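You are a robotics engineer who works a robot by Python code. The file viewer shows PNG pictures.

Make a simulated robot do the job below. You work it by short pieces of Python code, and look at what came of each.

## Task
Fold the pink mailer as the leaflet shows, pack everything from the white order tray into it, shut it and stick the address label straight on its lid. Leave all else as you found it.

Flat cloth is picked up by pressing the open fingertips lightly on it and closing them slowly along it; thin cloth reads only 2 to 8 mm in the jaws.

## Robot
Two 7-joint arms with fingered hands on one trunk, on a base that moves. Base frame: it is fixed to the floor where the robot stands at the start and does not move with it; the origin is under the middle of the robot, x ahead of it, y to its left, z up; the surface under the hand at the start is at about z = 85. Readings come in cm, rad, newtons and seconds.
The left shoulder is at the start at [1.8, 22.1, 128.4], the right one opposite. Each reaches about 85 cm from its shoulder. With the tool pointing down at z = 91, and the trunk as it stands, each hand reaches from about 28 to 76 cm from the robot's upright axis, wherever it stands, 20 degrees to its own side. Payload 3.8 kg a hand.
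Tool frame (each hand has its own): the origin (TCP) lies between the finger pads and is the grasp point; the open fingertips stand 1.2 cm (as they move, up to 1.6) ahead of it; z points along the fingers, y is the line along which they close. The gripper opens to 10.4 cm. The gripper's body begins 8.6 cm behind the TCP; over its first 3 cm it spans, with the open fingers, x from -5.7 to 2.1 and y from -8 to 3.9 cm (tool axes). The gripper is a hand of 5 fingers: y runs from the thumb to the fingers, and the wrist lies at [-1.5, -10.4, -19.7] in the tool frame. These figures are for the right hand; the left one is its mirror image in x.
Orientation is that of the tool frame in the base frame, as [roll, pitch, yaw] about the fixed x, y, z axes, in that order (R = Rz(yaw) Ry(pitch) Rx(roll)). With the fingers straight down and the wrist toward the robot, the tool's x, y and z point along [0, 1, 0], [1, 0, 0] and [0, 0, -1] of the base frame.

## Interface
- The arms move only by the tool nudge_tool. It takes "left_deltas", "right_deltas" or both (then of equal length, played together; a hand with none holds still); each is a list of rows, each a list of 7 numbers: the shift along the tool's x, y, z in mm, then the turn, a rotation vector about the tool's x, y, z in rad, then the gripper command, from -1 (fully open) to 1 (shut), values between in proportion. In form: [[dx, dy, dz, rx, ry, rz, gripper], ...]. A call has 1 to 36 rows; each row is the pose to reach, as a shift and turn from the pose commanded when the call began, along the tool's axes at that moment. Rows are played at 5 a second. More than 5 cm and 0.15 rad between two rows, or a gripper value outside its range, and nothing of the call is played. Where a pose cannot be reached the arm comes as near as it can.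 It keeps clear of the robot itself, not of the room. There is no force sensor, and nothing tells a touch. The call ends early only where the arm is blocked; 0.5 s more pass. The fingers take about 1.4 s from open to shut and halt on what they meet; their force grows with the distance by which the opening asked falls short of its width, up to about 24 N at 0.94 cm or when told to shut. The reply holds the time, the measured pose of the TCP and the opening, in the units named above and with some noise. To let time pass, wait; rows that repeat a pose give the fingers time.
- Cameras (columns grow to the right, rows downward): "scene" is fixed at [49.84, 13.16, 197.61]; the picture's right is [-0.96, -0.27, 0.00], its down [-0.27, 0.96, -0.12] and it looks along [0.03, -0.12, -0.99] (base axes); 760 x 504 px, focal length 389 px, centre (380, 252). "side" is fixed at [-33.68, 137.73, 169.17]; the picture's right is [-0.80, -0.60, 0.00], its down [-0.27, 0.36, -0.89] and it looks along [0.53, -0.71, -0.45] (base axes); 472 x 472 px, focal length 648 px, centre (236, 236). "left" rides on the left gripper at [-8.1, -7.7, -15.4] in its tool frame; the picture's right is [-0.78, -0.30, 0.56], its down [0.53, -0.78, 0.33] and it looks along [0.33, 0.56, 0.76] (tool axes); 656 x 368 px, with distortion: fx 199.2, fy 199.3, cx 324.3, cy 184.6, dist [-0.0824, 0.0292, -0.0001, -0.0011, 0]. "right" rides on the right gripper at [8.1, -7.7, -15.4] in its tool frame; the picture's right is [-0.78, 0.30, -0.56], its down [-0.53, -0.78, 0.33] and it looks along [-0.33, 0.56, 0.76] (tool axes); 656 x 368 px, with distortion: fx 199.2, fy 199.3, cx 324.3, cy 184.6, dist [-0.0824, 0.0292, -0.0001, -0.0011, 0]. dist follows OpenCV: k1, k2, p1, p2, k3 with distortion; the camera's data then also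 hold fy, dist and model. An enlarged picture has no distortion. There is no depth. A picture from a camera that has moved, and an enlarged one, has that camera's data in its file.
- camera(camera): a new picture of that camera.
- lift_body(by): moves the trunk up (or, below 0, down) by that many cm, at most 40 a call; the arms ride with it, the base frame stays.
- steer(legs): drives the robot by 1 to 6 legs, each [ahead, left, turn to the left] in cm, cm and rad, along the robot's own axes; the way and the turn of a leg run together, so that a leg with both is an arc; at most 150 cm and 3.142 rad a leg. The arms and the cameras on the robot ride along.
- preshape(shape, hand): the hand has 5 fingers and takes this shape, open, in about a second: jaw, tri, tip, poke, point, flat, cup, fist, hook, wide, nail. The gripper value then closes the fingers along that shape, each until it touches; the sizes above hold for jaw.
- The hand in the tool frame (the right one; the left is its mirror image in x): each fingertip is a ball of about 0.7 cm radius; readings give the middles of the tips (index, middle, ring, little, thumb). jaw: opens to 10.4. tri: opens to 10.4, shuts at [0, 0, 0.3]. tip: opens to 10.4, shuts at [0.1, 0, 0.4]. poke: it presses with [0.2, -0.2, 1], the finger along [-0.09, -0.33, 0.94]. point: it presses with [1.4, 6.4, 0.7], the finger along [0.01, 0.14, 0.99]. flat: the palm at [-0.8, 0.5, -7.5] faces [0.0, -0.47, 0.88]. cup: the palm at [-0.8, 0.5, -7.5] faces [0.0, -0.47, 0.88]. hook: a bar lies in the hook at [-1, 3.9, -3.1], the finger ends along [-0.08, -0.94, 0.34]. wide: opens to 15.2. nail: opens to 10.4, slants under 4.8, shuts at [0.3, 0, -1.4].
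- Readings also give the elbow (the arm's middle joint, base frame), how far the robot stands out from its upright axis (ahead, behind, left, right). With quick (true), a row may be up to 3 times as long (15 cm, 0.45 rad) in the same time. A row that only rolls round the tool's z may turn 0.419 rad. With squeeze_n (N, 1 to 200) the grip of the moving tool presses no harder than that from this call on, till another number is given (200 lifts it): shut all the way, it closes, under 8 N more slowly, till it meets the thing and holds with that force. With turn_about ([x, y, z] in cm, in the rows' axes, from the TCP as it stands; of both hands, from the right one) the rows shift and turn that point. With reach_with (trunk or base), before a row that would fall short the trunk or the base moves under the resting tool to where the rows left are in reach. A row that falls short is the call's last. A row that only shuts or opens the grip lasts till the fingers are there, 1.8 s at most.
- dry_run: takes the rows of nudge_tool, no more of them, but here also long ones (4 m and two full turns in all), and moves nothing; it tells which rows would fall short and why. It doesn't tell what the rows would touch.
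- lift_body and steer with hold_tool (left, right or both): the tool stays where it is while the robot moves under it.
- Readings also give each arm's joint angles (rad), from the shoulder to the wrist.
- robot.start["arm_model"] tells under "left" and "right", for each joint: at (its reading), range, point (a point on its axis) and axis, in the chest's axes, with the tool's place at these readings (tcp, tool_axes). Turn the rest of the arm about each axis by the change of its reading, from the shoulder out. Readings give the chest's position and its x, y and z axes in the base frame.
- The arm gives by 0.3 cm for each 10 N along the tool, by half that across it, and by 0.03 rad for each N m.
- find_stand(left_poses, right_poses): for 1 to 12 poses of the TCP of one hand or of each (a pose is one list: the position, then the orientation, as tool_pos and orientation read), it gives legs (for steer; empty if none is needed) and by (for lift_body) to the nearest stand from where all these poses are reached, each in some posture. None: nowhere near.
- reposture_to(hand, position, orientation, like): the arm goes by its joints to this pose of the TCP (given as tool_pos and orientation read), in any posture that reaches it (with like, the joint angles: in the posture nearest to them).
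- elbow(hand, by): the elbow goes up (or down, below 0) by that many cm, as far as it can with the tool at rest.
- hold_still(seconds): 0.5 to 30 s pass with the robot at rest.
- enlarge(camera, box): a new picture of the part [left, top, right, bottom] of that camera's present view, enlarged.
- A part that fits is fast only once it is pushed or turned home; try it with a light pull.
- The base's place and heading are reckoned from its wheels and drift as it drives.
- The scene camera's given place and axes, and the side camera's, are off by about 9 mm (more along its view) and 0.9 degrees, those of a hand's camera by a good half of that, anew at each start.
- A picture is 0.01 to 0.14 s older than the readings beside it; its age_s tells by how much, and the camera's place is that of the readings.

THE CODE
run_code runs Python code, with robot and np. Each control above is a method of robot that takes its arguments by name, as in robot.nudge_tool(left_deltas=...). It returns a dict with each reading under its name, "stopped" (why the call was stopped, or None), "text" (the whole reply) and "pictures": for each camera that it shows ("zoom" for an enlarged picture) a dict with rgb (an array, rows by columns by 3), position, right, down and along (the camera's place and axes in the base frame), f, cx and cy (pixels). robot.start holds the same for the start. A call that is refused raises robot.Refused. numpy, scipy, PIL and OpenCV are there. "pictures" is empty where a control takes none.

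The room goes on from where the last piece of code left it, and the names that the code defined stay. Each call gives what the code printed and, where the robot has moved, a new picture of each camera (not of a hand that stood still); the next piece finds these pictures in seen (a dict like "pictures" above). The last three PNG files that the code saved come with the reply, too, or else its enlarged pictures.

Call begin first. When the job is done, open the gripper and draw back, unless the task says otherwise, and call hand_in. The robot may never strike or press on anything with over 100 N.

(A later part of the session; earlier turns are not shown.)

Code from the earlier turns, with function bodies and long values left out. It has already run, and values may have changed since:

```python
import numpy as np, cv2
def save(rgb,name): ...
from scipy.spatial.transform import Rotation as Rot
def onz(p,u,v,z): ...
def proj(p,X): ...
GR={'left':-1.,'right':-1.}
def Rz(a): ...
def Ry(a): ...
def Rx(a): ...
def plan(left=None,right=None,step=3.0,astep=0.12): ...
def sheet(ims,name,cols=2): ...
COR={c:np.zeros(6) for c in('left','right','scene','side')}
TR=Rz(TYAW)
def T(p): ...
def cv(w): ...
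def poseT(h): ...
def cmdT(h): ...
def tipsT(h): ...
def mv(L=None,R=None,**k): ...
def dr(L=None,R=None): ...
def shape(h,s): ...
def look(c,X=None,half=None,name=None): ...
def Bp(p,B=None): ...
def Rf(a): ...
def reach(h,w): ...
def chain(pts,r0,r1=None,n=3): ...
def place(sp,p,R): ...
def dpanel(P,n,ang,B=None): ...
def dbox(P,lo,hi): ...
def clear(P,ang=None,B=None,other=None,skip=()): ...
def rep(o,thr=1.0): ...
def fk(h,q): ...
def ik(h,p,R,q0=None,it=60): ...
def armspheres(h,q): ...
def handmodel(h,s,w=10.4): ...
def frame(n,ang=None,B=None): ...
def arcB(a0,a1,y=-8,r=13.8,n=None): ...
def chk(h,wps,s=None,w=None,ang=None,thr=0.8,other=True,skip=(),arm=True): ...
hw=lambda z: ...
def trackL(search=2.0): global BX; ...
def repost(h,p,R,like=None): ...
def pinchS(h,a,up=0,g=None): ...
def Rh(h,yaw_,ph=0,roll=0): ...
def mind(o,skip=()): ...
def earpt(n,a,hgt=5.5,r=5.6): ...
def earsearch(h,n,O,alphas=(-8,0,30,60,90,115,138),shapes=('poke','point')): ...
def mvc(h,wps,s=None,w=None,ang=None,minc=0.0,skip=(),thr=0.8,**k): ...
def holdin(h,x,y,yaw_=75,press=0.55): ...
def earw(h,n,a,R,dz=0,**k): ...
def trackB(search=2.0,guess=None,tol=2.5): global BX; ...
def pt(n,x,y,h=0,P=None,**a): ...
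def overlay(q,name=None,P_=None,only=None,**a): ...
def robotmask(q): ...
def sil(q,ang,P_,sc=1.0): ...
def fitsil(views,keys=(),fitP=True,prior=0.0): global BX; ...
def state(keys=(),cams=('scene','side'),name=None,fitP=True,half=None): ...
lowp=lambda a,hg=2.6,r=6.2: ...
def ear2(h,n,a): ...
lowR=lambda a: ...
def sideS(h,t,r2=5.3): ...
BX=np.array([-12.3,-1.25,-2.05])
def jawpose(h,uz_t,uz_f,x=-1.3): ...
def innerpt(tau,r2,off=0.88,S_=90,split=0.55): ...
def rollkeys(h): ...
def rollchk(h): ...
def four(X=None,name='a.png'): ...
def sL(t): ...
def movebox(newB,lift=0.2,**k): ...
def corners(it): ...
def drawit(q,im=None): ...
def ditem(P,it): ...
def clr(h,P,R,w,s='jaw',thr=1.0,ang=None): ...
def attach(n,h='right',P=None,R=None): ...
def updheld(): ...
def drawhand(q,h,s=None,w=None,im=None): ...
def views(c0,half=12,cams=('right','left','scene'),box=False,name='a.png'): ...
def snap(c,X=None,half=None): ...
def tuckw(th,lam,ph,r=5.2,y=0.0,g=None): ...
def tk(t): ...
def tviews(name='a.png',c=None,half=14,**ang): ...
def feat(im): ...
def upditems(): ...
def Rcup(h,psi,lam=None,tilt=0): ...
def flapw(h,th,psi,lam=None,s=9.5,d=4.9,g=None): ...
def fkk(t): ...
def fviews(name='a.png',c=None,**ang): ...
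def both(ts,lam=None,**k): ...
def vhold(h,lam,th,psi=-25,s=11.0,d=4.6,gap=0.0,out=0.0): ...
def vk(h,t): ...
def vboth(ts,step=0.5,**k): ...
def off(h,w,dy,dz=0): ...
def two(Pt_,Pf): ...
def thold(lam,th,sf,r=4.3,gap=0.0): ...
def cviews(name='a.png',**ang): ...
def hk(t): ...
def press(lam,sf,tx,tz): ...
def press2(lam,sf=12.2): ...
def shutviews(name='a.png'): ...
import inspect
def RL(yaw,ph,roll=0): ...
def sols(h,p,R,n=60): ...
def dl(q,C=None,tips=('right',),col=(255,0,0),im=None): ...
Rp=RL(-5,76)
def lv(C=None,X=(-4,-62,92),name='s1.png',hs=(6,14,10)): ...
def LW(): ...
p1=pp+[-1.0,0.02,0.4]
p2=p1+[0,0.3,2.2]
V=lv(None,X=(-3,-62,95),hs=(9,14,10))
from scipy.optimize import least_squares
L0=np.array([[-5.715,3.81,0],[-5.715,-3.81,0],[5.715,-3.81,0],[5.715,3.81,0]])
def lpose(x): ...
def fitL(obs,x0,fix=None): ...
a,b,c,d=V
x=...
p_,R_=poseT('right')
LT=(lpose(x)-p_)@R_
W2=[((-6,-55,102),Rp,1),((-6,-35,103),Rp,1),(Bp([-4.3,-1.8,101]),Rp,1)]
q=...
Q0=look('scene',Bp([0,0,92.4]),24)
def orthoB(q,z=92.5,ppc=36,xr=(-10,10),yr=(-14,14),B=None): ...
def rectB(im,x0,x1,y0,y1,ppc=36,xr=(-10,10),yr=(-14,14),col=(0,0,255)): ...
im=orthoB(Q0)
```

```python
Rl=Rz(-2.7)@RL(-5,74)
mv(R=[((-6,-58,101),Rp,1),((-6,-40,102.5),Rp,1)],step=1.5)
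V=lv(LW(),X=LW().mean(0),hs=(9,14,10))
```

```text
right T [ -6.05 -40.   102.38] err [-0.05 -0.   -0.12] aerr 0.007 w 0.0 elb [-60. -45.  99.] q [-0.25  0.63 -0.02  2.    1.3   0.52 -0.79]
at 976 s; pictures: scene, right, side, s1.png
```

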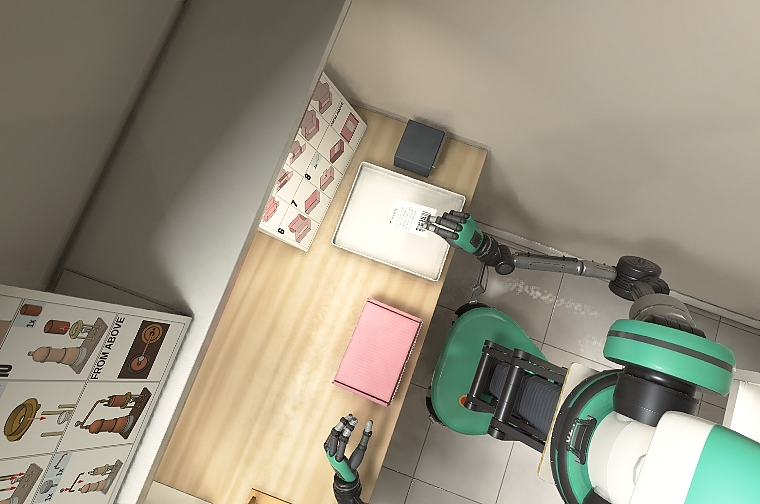

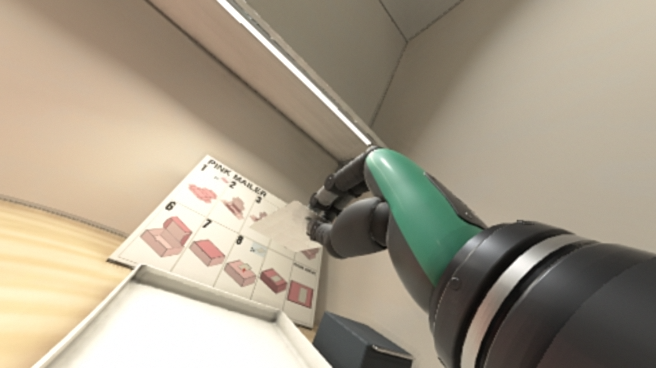

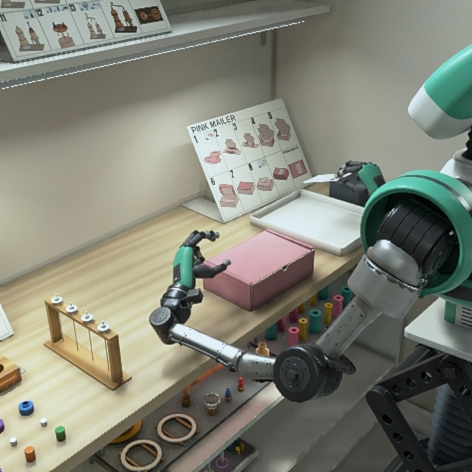

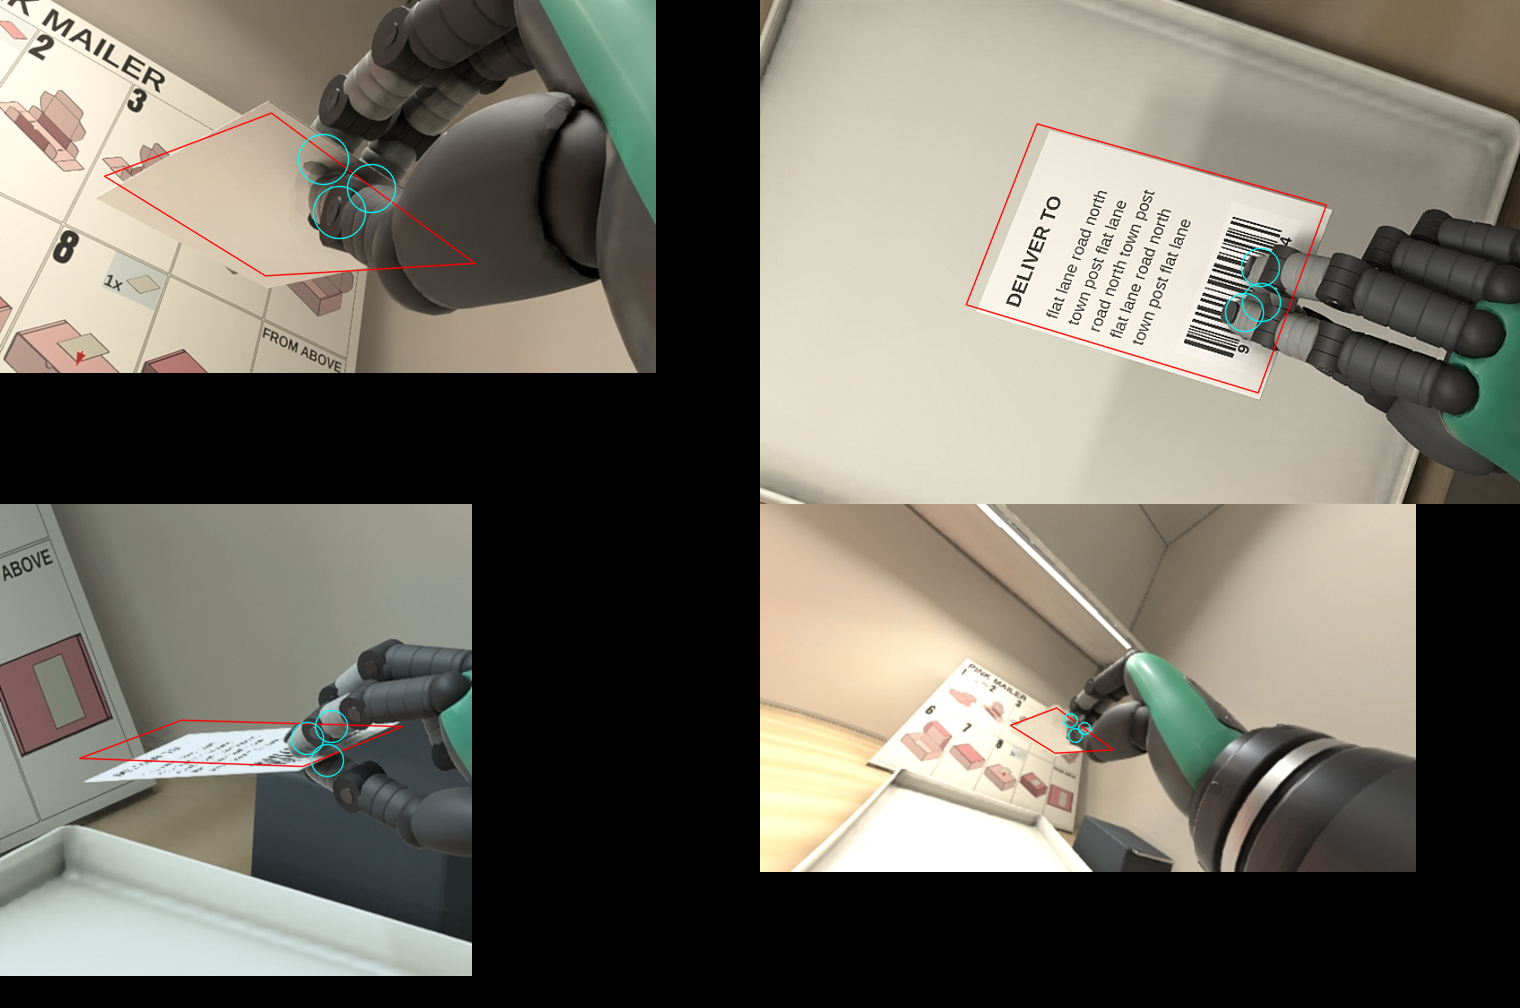

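```python
IT=np.array([-1.17,9.6,-2.5])
def lflat(tip,yaw=75,ph=10,roll=0):
    R=Rh('left',yaw,ph,roll); return (np.array(tip)-R@IT,R,-1)
for yaw,ph,roll in[(75,10,0),(75,10,10),(75,10,-10),(60,10,-10),(60,10,10)]:
    w=lflat(Bp([4.8,-1.5,93.5]),yaw,ph,roll); P=place(handmodel('left','flat'),w[0],w[1])
    Pb=(P[-5:,:3]-[BX[0],BX[1],0])@Rz(BX[2])
    q,e=ik('left',w[0],w[1])
    print(yaw,ph,roll,reach('left',w),q.round(2),round(e,3)); print(Pb.round(1).tolist())
```

```text
75 10 0 [53.4] [ 0.88  0.51 -0.75  1.28  1.5  -1.18 -0.99] 0.0
[[4.8, -1.5, 93.5], [7.2, -2.0, 93.2], [9.1, -0.4, 93.2], [10.6, 2.5, 94.1], [0.8, 1.9, 95.0]]
75 10 10 [50.5] [ 0.8   0.57 -0.74  1.44  1.37 -1.05 -0.96] 0.0
[[4.8, -1.5, 93.5], [7.3, -1.9, 93.6], [9.0, -0.3, 94.0], [10.3, 2.6, 95.2], [0.5, 1.7, 94.4]]
75 10 -10 [56.4] [ 0.96  0.43 -0.76  1.07  1.6  -1.31 -1.01] 0.002
[[4.8, -1.5, 93.5], [7.1, -2.1, 92.8], [9.0, -0.6, 92.5], [10.7, 2.3, 92.9], [1.2, 2.1, 95.4]]
60 10 -10 [50.6] [ 0.8   0.59 -0.77  1.44  1.47 -1.08 -0.62] 0.0
[[4.8, -1.5, 93.5], [7.2, -1.4, 92.8], [8.6, 0.5, 92.5], [9.5, 3.7, 92.9], [0.4, 1.0, 95.4]]
60 10 10 [45.4] [ 0.71  0.67 -0.78  1.71  1.08 -0.91 -0.47] 0.0
[[4.8, -1.5, 93.5], [7.3, -1.2, 93.6], [8.6, 0.8, 94.0], [9.0, 3.9, 95.2], [-0.2, 0.5, 94.4]]
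at 976 s; pictures: none, as the robot has not moved
```

```python
LF=dict(yaw=85,ph=5,roll=7)
w=lflat(Bp([4.8,-0.8,93.5]),**LF); P=place(handmodel('left','flat'),w[0],w[1]); Pb=(P[-5:,:3]-[BX[0],BX[1],0])@Rz(BX[2]); print(Pb.round(1).tolist(),reach('left',w))
pL,RLc=cmdT('left')
mvc('left',[(pL+[0,3,5],RLc,GR['left'])],step=2.5)
shape('left','flat')
w0=lflat(Bp([5.5,6,102]),**LF)
mvc('left',[w0],s='flat',step=2.5,thr=4)
print((np.array(tipsT('left'))-[BX[0],BX[1],0])@Rz(BX[2]))
V=lv(LW(),X=LW().mean(0),hs=(9,14,10))
```

```text
[[4.8, -0.8, 93.5], [7.2, -1.6, 93.4], [9.2, -0.4, 93.7], [11.0, 2.1, 95.1], [1.2, 3.0, 95.0]] [54.7]
left 3 steps; reach 52.3 53.2 {}
left T [ -6.81  12.82 105.93] err [ 0.08 -0.13  0.02] aerr 0.000 w 4.67 elb [-44.  30.  99.] q [ 0.37  0.53 -0.04  1.34  2.47 -1.25 -0.75]
left 16 steps; reach 53.0 55.7 {'rack': (0.26, -50, 2)}
left T [ 1.39  9.33 98.79] err [ 0.04 -0.07 -0.04] aerr 0.007 w 0.0 elb [-31.  30. 110.] q [ 1.08  0.56 -0.68  1.2   1.53 -1.46 -1.18]
[[  5.62   6.24 101.37]
 [  7.92   5.14 101.7 ]
 [  9.97   6.14 102.45]
 [ 11.8    8.78 103.58]
 [  2.     9.71 103.42]]
at 981 s; pictures: scene, left, side, s1.png
```

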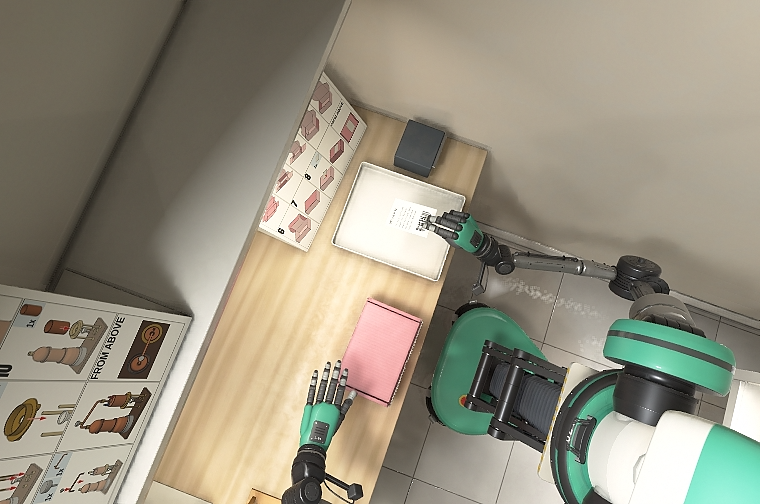

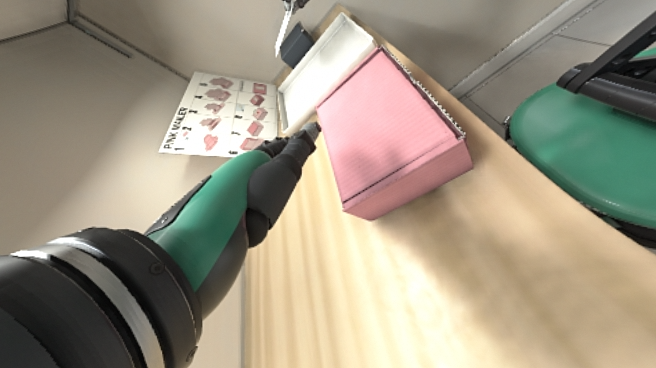

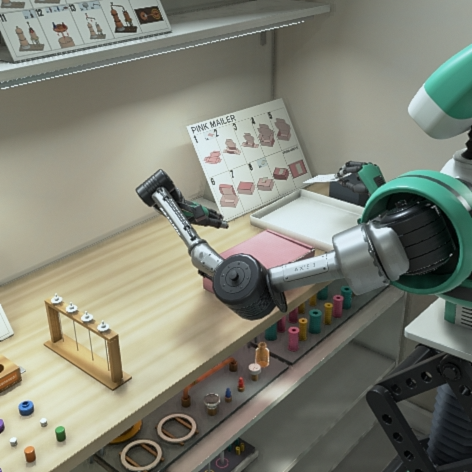

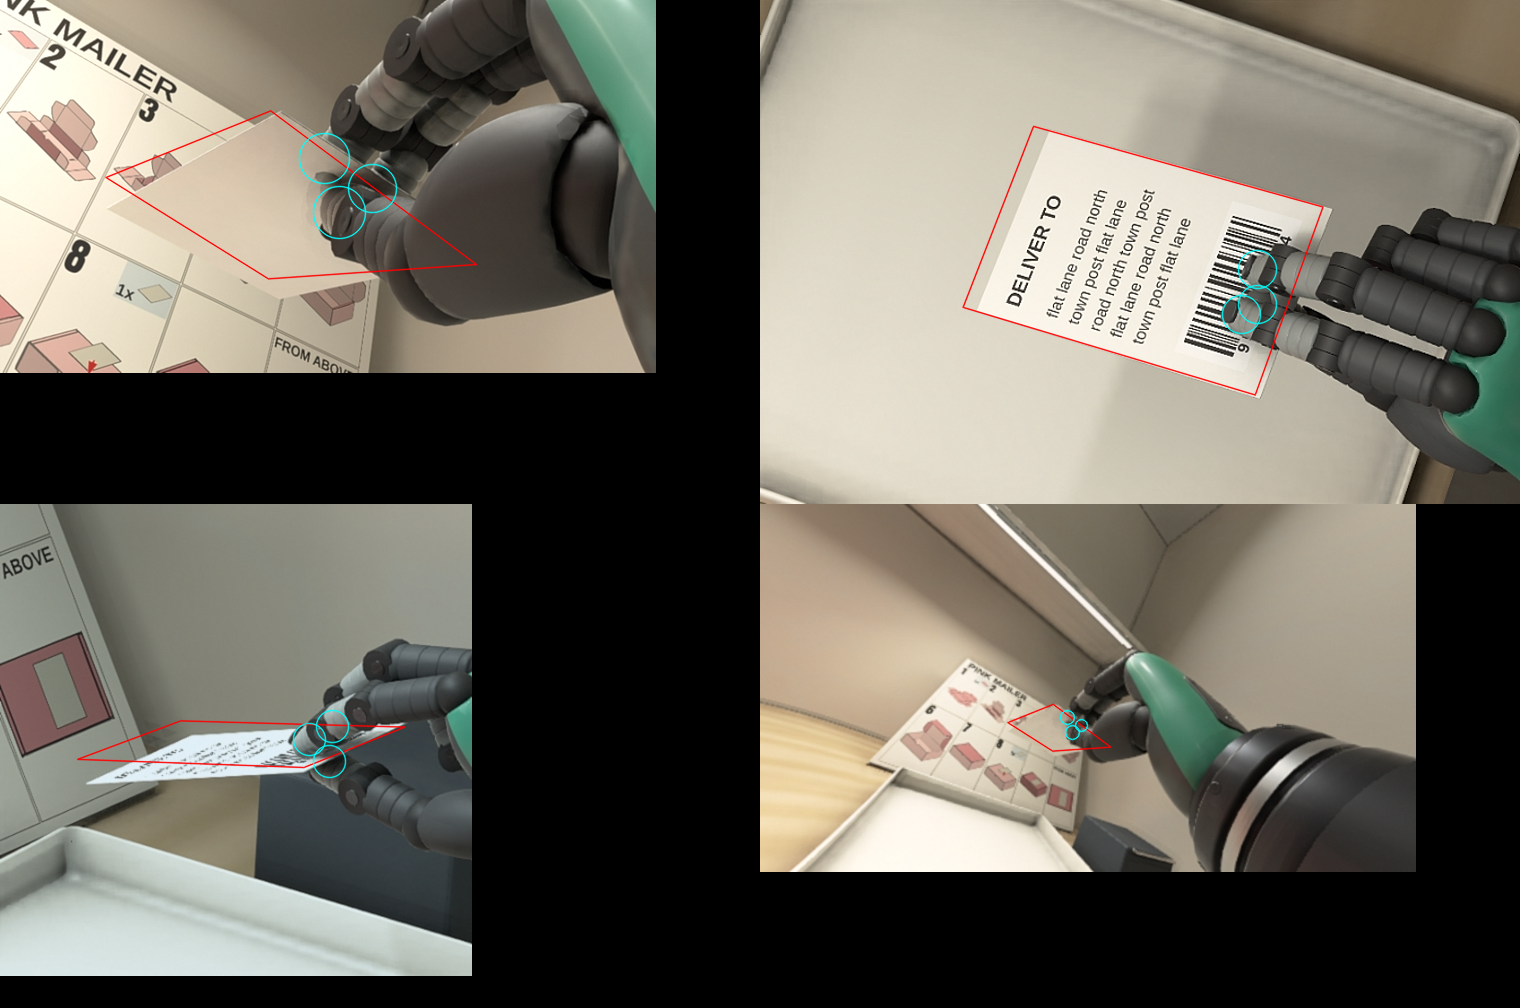

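```python
pl,Rl_=poseT('left'); IT=(np.array(tipsT('left'))[0]-pl)@Rl_; print(IT)
a,b,c,d=V
x=fitL([(b,0,499,398),(b,1,572,209),(b,2,287,130),(b,3,219,311),(c,1,404,220),(c,2,190,230),(c,3,87,280)],[-1,-40,100.5,0,19,0])
p_,R_=cmdT('right'); pm,Rm=poseT('right'); print(p_,pm)
LT=(lpose(x)-pm)@Rm; print(LT)
def toB(P): return (np.array(P)-[BX[0],BX[1],0])@Rz(BX[2])
def aimL(zfar,pitch,xfar=5.72,yc=-2.08,yaw=None):
    yaw=BX[2]-0.2 if yaw is None else yaw
    Rw=Rz(yaw)@Ry(pitch); Cw=L0@Rw.T; Cw=Cw-Cw[2:].mean(0)+Bp([xfar,yc,zfar])
    Rr=Rot.align_vectors(Cw-Cw.mean(0),LT-LT.mean(0))[0].as_matrix()
    return Cw.mean(0)-Rr@LT.mean(0),Rr
p,R=aimL(94.5,x[4]); print(toB(p),R.round(2))
pf,Rf=aimL(92.55,x[4]); print(toB(pf),rep(clear(place(handmodel('right','tri',0.1),pf,Rf)),4))
W3=[((-7,-25,102.5),R,1),(p+[0,0,3],R,1),(p,R,1)]
mvc('right',W3,w=0.1,step=1.5,thr=4)
```

```text
[-1.1   9.25 -1.96]
label [ -1.73 -40.3  100.73  -1.06  16.96   0.34] res [-0.01  0.05 -0.08 -0.03 -0.03 -0.01 -0.17  0.06  0.23 -0.04  0.06  0.01 -0.    0.01]
[ -6.  -40.  102.5] [ -5.97 -39.9  102.36]
[[ 3.36 -0.31 -1.49]
 [-4.23 -0.17 -0.83]
 [-3.26 -0.83 10.54]
 [ 4.33 -0.98  9.88]]
[-3.99 -1.72 97.79] [[ 0.13  0.23  0.96]
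 [ 0.99 -0.03 -0.13]
 [-0.    0.97 -0.24]]
[-3.99 -1.72 95.84] {'F': (0.52, -10), 'lid': (0.77, -9), 'tuck': (0.78, -9)}
right 19 steps; reach 36.5 44.2 {'F': (2.45, -10, 18), 'lid': (2.72, -9, 18), 'tuck': (2.73, -9, 18)}
right T [-9.29 -7.17 97.66] err [ 0.2   0.16 -0.13] aerr 0.006 w 0.07 elb [-53. -30.  93.] q [ 0.08  0.15 -0.86  1.75  1.24  1.01 -1.39]
at 986 s; pictures: scene, right, side
```

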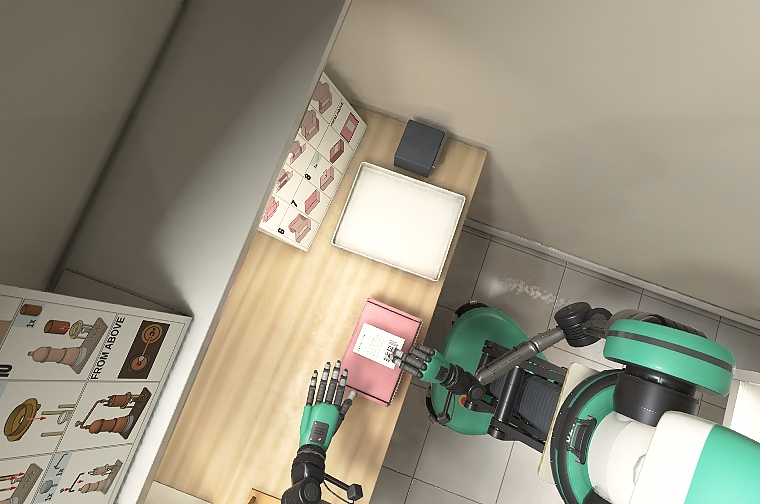

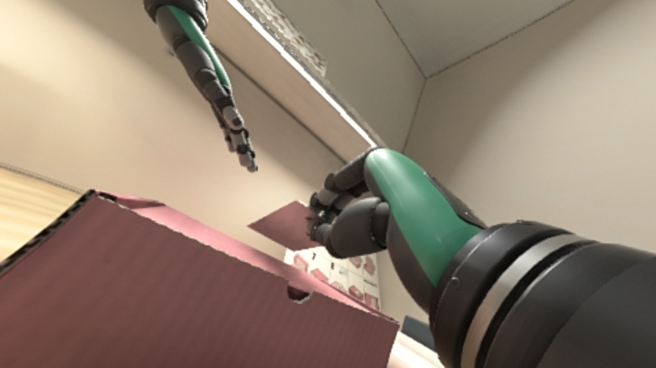

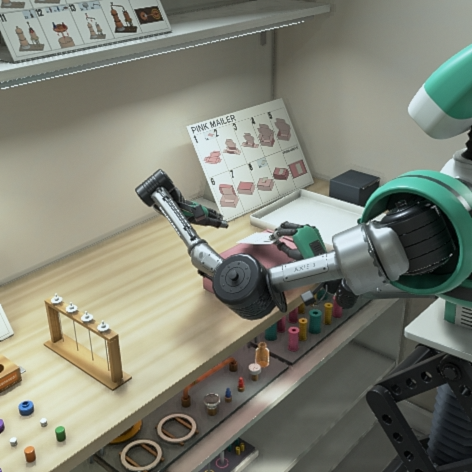

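```python
TG=np.array([Bp([a_*5.715+0.0,-2.08+b_*3.81,92.5]) for a_,b_ in((-1,1),(-1,-1),(1,-1),(1,1))])
def lv2(C=None,name='s1.png',tg=True):
    X=Bp([0,-2,94.5])
    V=[look('right',X,8),look('scene',X,15),look('side',X,10),look('left',X,10)]
    ims=[dl(q,C,tips=()) for q in V]
    if tg: ims=[dl(q,TG,tips=(),col=(0,160,0),im=i) for q,i in zip(V,ims)]
    sheet(ims,name); return V
V=lv2(LW()); print(toB(LW()))
```

```text
[[-5.    1.94 97.7 ]
 [-5.03 -5.68 97.68]
 [ 5.92 -5.72 94.41]
 [ 5.95  1.9  94.43]]
at 986 s; pictures: s1.png
```

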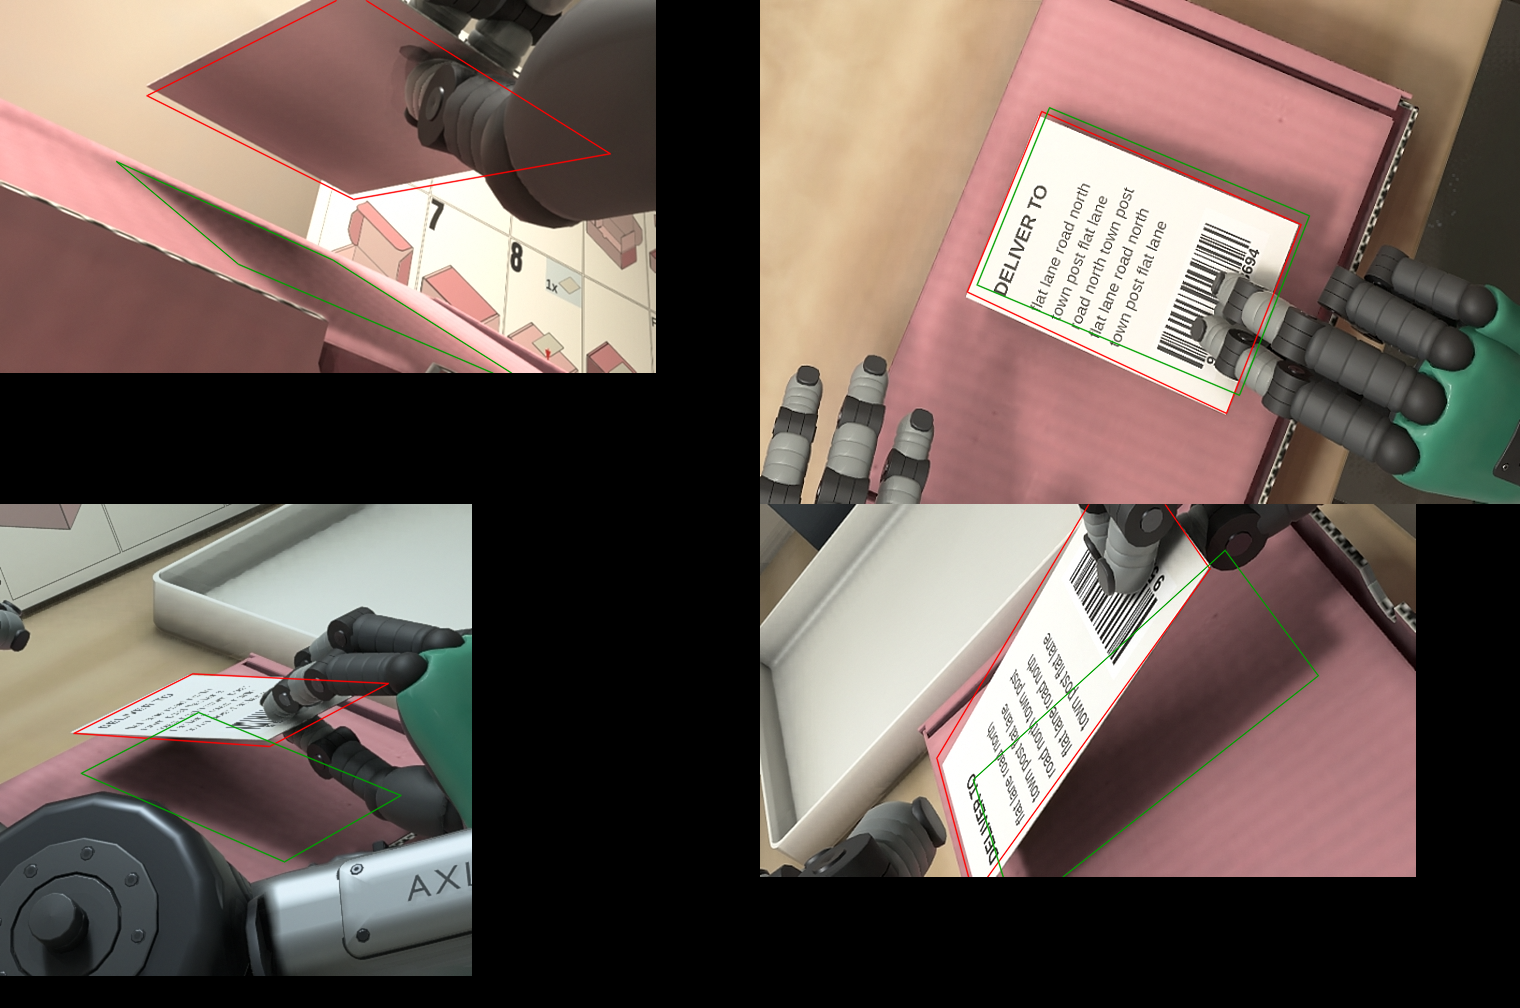

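```python
from scipy.ndimage import map_coordinates
def edgeline(q,A,B,ch=1,hw=9,ts=np.linspace(0.05,0.95,40),sign=1):
    # strongest drop of channel ch going outward (left of A->B in picture coords * sign)
    im=np.asarray(q['rgb']).astype(float)[...,ch] if isinstance(ch,int) else np.asarray(q['rgb']).astype(float)@np.array(ch)
    A=np.array(A,float);B=np.array(B,float); d=(B-A)/np.linalg.norm(B-A); n=sign*np.array([-d[1],d[0]]); s=np.arange(-hw,hw+.01,0.25); P=[]
    for t in ts:
        c=A+(B-A)*t; pr=map_coordinates(im,[c[1]+s*n[1],c[0]+s*n[0]],order=1); g=pr[:-6]-pr[6:]; k=g.argmax()
        if g[k]>12:
            w_=np.clip(g-0.5*g[k],0,None)*(abs(np.arange(len(g))-k)<8); P.append(c+n*((s[3:-3]*w_).sum()/w_.sum()))
    P=np.array(P); keep=np.ones(len(P),bool)
    for _ in range(4):
        m=P[keep].mean(0); v=np.linalg.svd(P[keep]-m)[2]; r=(P-m)@v[1]; keep=abs(r)<max(0.6,2*np.median(abs(r)))
    return np.r_[v[1],-m@v[1]],keep.sum()
def lcorners(q,C,**k):
    uv=proj(q,C); cen=uv.mean(0); Ls=[]
    for i in range(4):
        A,B=uv[i],uv[(i+1)%4]; d=B-A; sg=np.sign(np.array([-d[1],d[0]])@((A+B)/2-cen))
        ts=np.r_[np.linspace(0.03,0.16,12),np.linspace(0.8,0.97,12)] if i==0 and k.get('held',True) else np.linspace(0.05,0.95,40)
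        l,n=edgeline(q,A,B,sign=sg,ts=ts); Ls.append(l)
    o=[]
    for i in range(4):
        c=np.cross(Ls[i-1],Ls[i]); o.append(c[:2]/c[2])
    return np.array(o)
def measL(q,C,held=True):
    uv=lcorners(q,C,held=held); P=np.array([onz(q,u,v,z) for (u,v),z in zip(uv,C[:,2])]).reshape(4,3); Pb=toB(P)
    yaws=[np.degrees(np.arctan2(*(Pb[3]-Pb[0])[1::-1])),np.degrees(np.arctan2(*(Pb[2]-Pb[1])[1::-1])),np.degrees(np.arctan2(*(Pb[3]-Pb[2])[1::-1]))-90,np.degrees(np.arctan2(*(Pb[0]-Pb[1])[1::-1]))-90]
    print(uv.round(1).tolist()); print(Pb.round(2).tolist()); print('yaws',np.round(yaws,2),'far mid',Pb[2:].mean(0),'centre',Pb.mean(0)); return P
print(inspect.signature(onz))
Pm=measL(V[1],LW())
# the lid in the unobstructed picture
LID=np.array([Bp([-7.42,10.8,92.3]),Bp([-7.42,-10.8,92.3]),Bp([7.7,-10.8,92.6]),Bp([7.7,10.8,92.6])])
_=measL(Q0,LID,held=False)
```

```text
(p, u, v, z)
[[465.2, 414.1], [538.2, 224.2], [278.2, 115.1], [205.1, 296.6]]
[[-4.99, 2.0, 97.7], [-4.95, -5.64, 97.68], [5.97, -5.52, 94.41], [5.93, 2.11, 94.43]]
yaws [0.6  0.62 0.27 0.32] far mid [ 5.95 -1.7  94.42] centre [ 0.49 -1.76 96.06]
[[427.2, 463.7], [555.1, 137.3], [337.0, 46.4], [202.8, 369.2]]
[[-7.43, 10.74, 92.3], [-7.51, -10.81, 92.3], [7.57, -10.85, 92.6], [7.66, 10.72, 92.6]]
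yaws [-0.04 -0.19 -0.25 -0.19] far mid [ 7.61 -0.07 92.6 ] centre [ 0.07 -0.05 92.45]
at 986 s; pictures: none, as the robot has not moved
```

```python
def corr(d,dyaw=0,about=None):
    p,R=cmdT('right'); ab=LW()[2:].mean(0) if about is None else about
    return ab+Rz(dyaw)@(p-ab)+Rz(BX[2])@np.array(d,float),Rz(dyaw)@R
p,R=corr([-0.2,-0.35,-1.4],-0.6)
mvc('right',[(p,R,1),(p,R,1)],w=0.1,step=0.5,thr=2)
V=lv2(LW()); Pm=measL(V[1],LW())
```

```text
right 2 steps; reach 45.0 45.0 {'F': (1.1, -10, 0), 'lid': (1.32, -9, 0), 'tuck': (1.32, -9, 0)}
right T [-9.54 -7.37 96.32] err [ 0.15  0.21 -0.07] aerr 0.008 w 0.07 elb [-53. -30.  93.] q [ 0.08  0.14 -0.87  1.7   1.21  1.05 -1.35]
Traceback (most recent call last):
  File "code14", line 25, in look
    p0=cam(c); p0['cam']=c; q=toT(p0)
                              ~~~^^^^
  File "code28", line 4, in toT
    c=c or p['cam']; q=corr(p,c); O,Rm=(TO0,TR0) if c in('scene','side') else (TO,TR)
                       ~~~~^^^^^
  File "code210", line 3, in corr
    return ab+Rz(dyaw)@(p-ab)+Rz(BX[2])@np.array(d,float),Rz(dyaw)@R
              ~~^^^^^^
  File "code4", line 6, in Rz
    def Rz(a): return Rot.from_euler('z',a,degrees=True).as_matrix()
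                      ~~~~~~~~~~~~~~^^^^^^^^^^^^^^^^^^^^
ValueError: could not convert string to float: 'right'
at 987 s; pictures: scene, right, side
```

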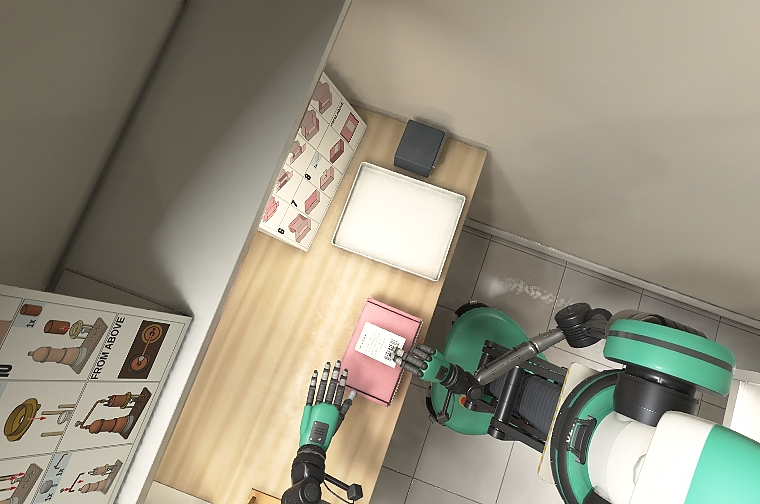

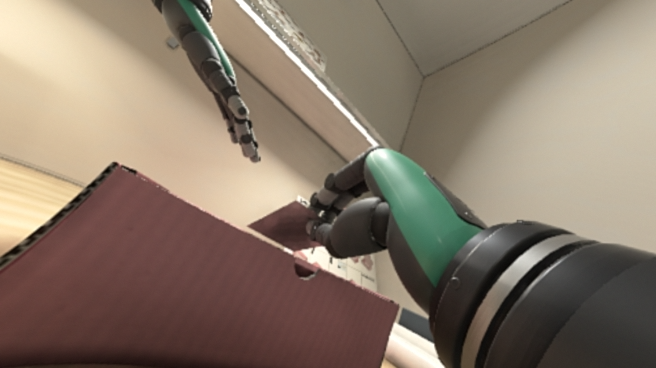

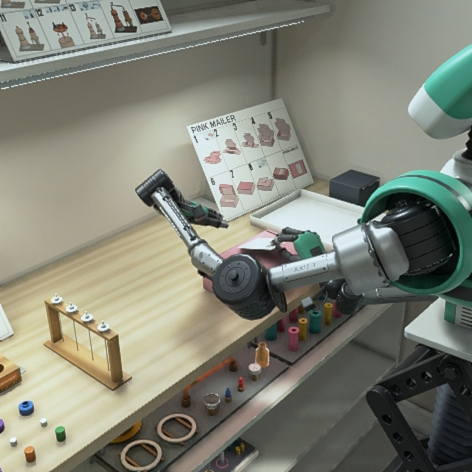

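```python
nudgeL=corr
def corr(p,c,cor=None):
    cor=COR[c] if cor is None else cor
    M=np.stack([p['right'],p['down'],p['along']],1); U,_,Vt=np.linalg.svd(M); M=U@Vt
    M2=M@Rot.from_rotvec(cor[3:]).as_matrix()
    q=dict(p); q['position']=np.array(p['position'])+M@cor[:3]; q['right'],q['down'],q['along']=M2.T; return q
V=lv2(LW()); Pm=measL(V[1],LW())
```

```text
[[470.4, 405.7], [545.2, 219.9], [290.4, 108.4], [215.6, 285.9]]
[[-5.19, 1.79, 96.37], [-5.27, -5.83, 96.34], [5.64, -5.89, 93.04], [5.72, 1.73, 93.07]]
yaws [-0.32 -0.31 -0.65 -0.6 ] far mid [ 5.68 -2.08 93.05] centre [ 0.23 -2.05 94.7 ]
at 987 s; pictures: s1.png
```

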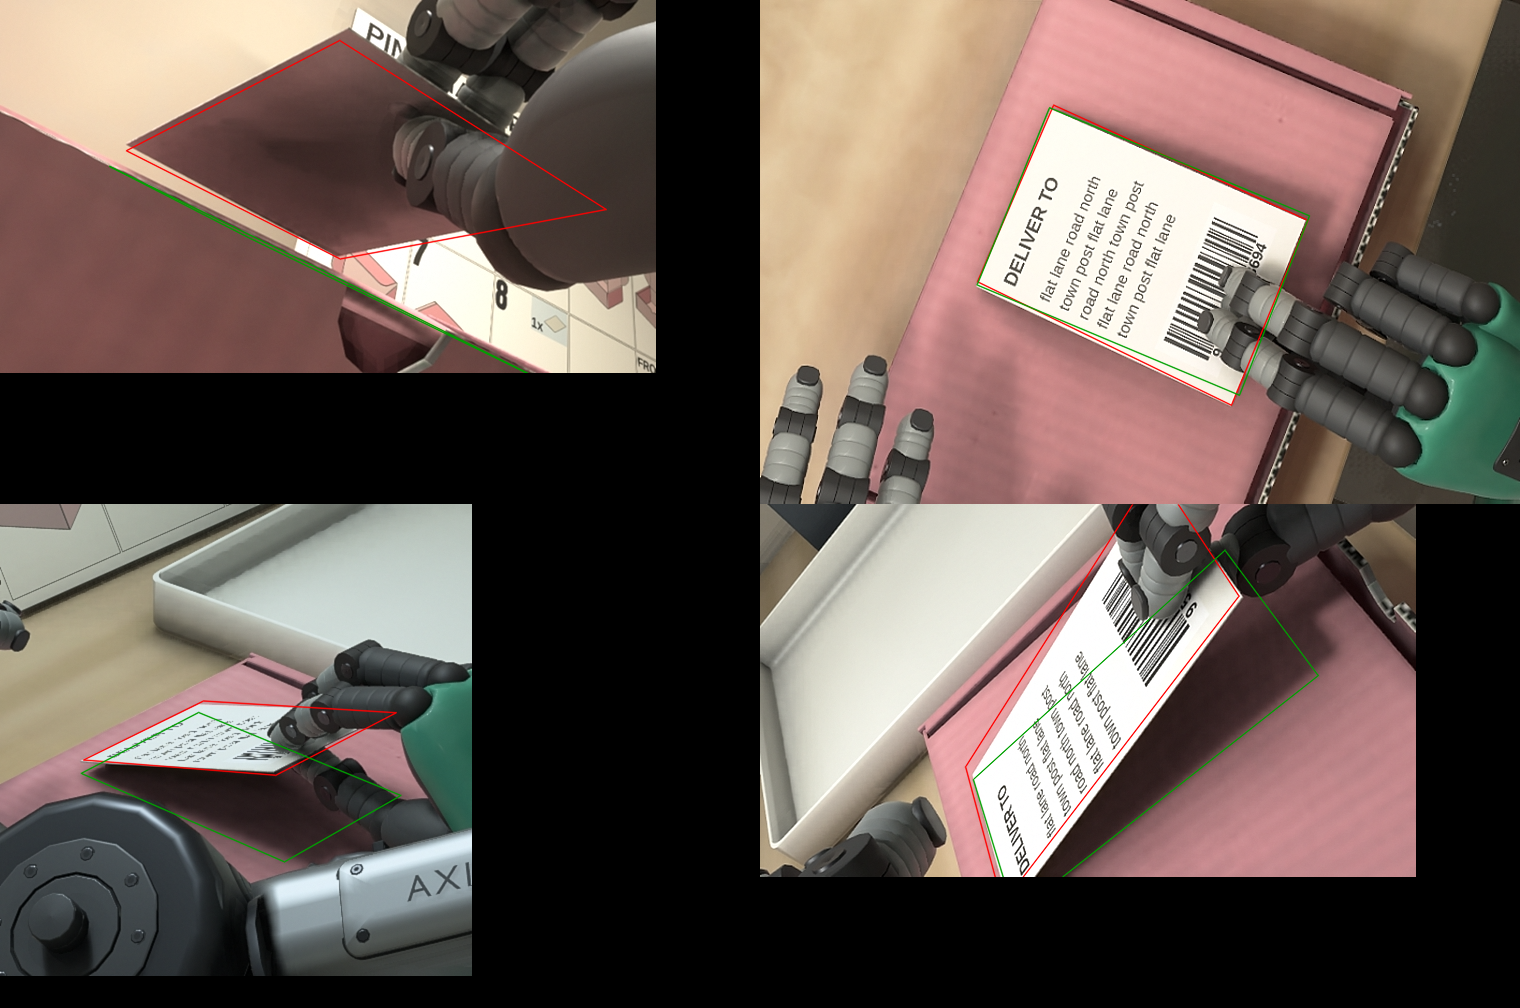

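```python
p,R=nudgeL([0.04,0.0,-0.7],0.25)
mvc('right',[(p,R,1),(p,R,1)],w=0.1,step=0.25,thr=2)
V=lv2(LW()); Pm=measL(V[1],LW())
```

```text
right 2 steps; reach 45.4 45.4 {'F': (0.42, -10, 0), 'lid': (0.62, -9, 0), 'tuck': (0.62, -9, 0)}
right T [-9.55 -7.5  95.62] err [ 0.11  0.12 -0.07] aerr 0.006 w 0.07 elb [-53. -30.  93.] q [ 0.08  0.15 -0.87  1.69  1.2   1.05 -1.32]
[[471.5, 400.1], [543.8, 215.0], [287.7, 106.1], [215.1, 283.5]]
[[-5.21, 1.66, 95.66], [-5.21, -5.96, 95.65], [5.78, -5.91, 92.36], [5.79, 1.73, 92.38]]
yaws [ 0.35  0.25 -0.05  0.01] far mid [ 5.79 -2.09 92.37] centre [ 0.29 -2.12 94.01]
at 989 s; pictures: scene, right, side, s1.png
```

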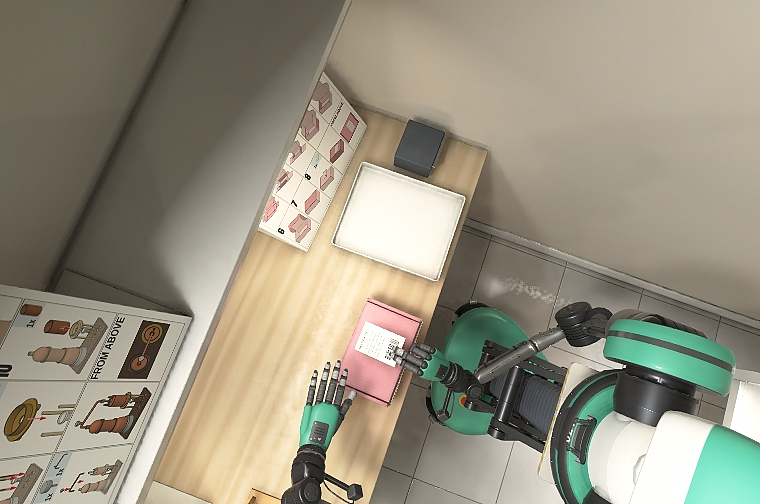

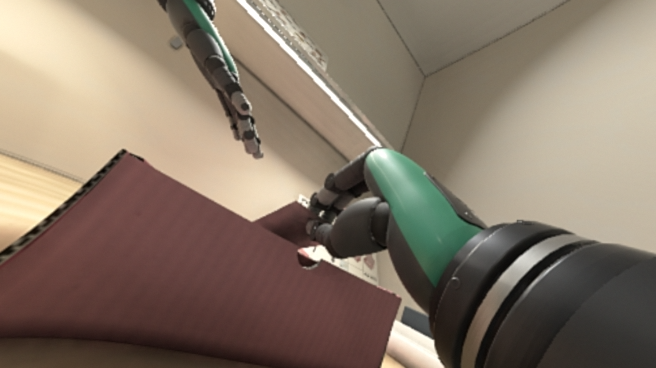

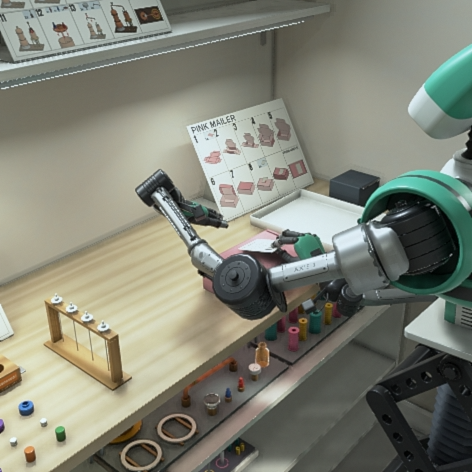

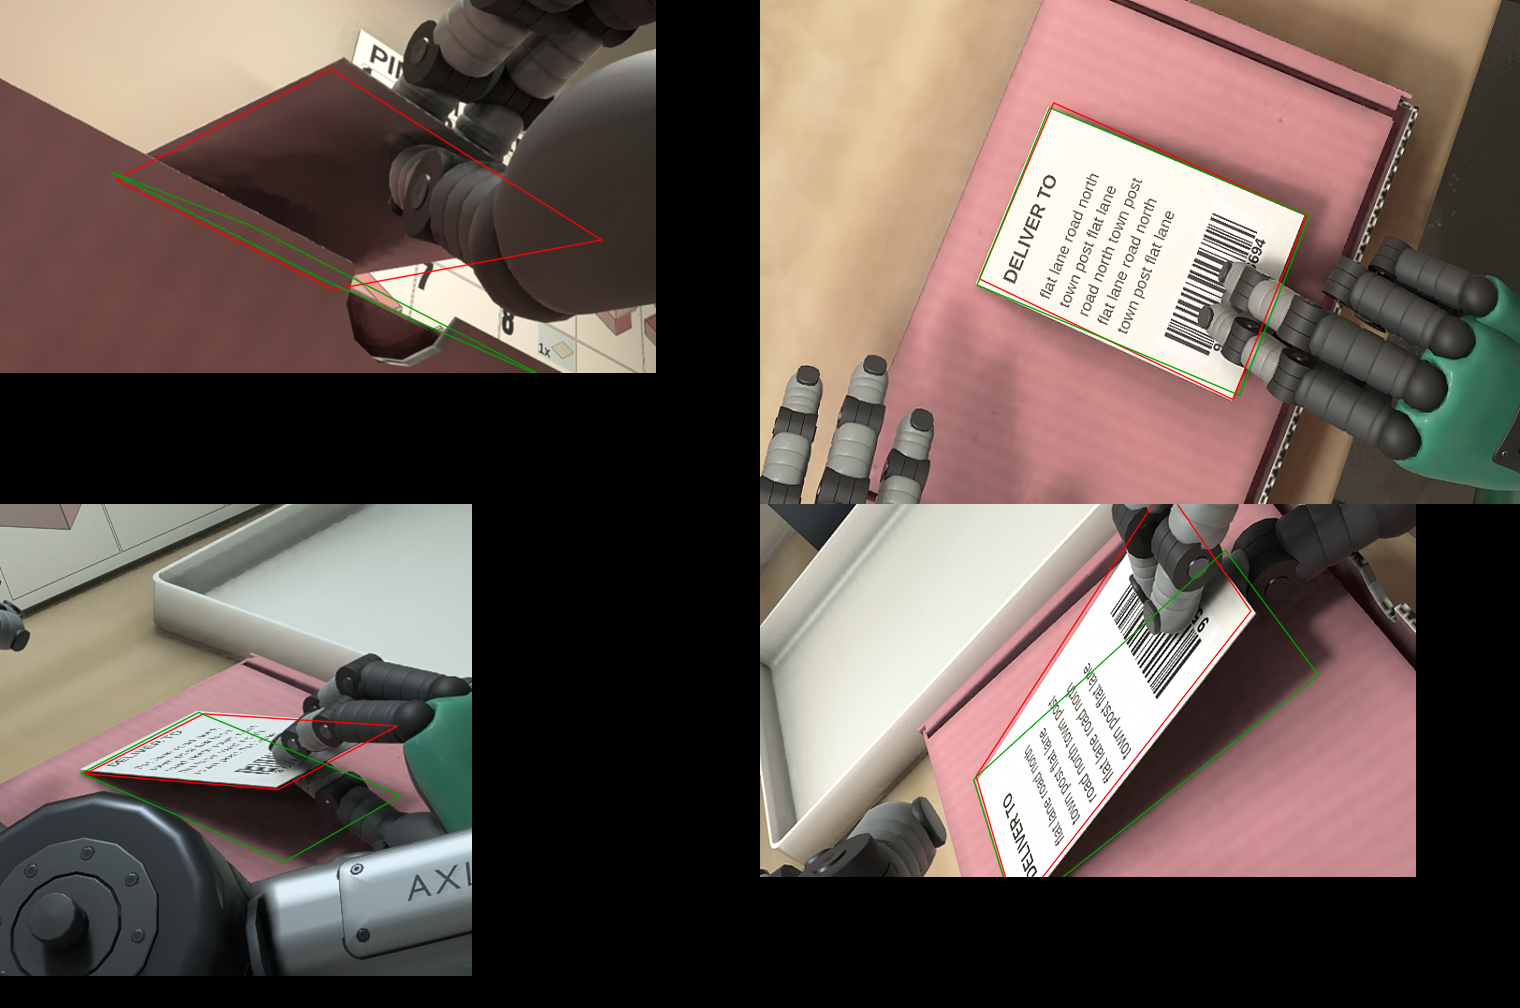

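```python
def lmv(tips,step=1.0,**k):
    mvc('left',[lflat(Bp(t),**LF) for t in tips],s='flat',step=step,thr=1.5,minc=-1.5,**k); print(toB(tipsT('left')).round(2).tolist())
lmv([(5.0,-1.2,97),(4.85,-1.2,94.3),(4.85,-1.2,94.3)],step=1.5)
V=lv2(LW())
```

```text
left 8 steps; reach 54.0 54.4 {'lid': (1.46, -4, 6)}
left T [ 0.28  1.97 91.8 ] err [-0.    0.04  0.11] aerr 0.004 w 0.0 elb [-31.  27. 107.] q [ 0.98  0.46 -0.77  1.21  1.45 -1.28 -1.14]
[[4.82, -1.16, 94.39], [7.12, -2.26, 94.71], [9.18, -1.27, 95.44], [11.02, 1.37, 96.56], [1.22, 2.3, 96.45]]
at 991 s; pictures: scene, left, side, s1.png
```

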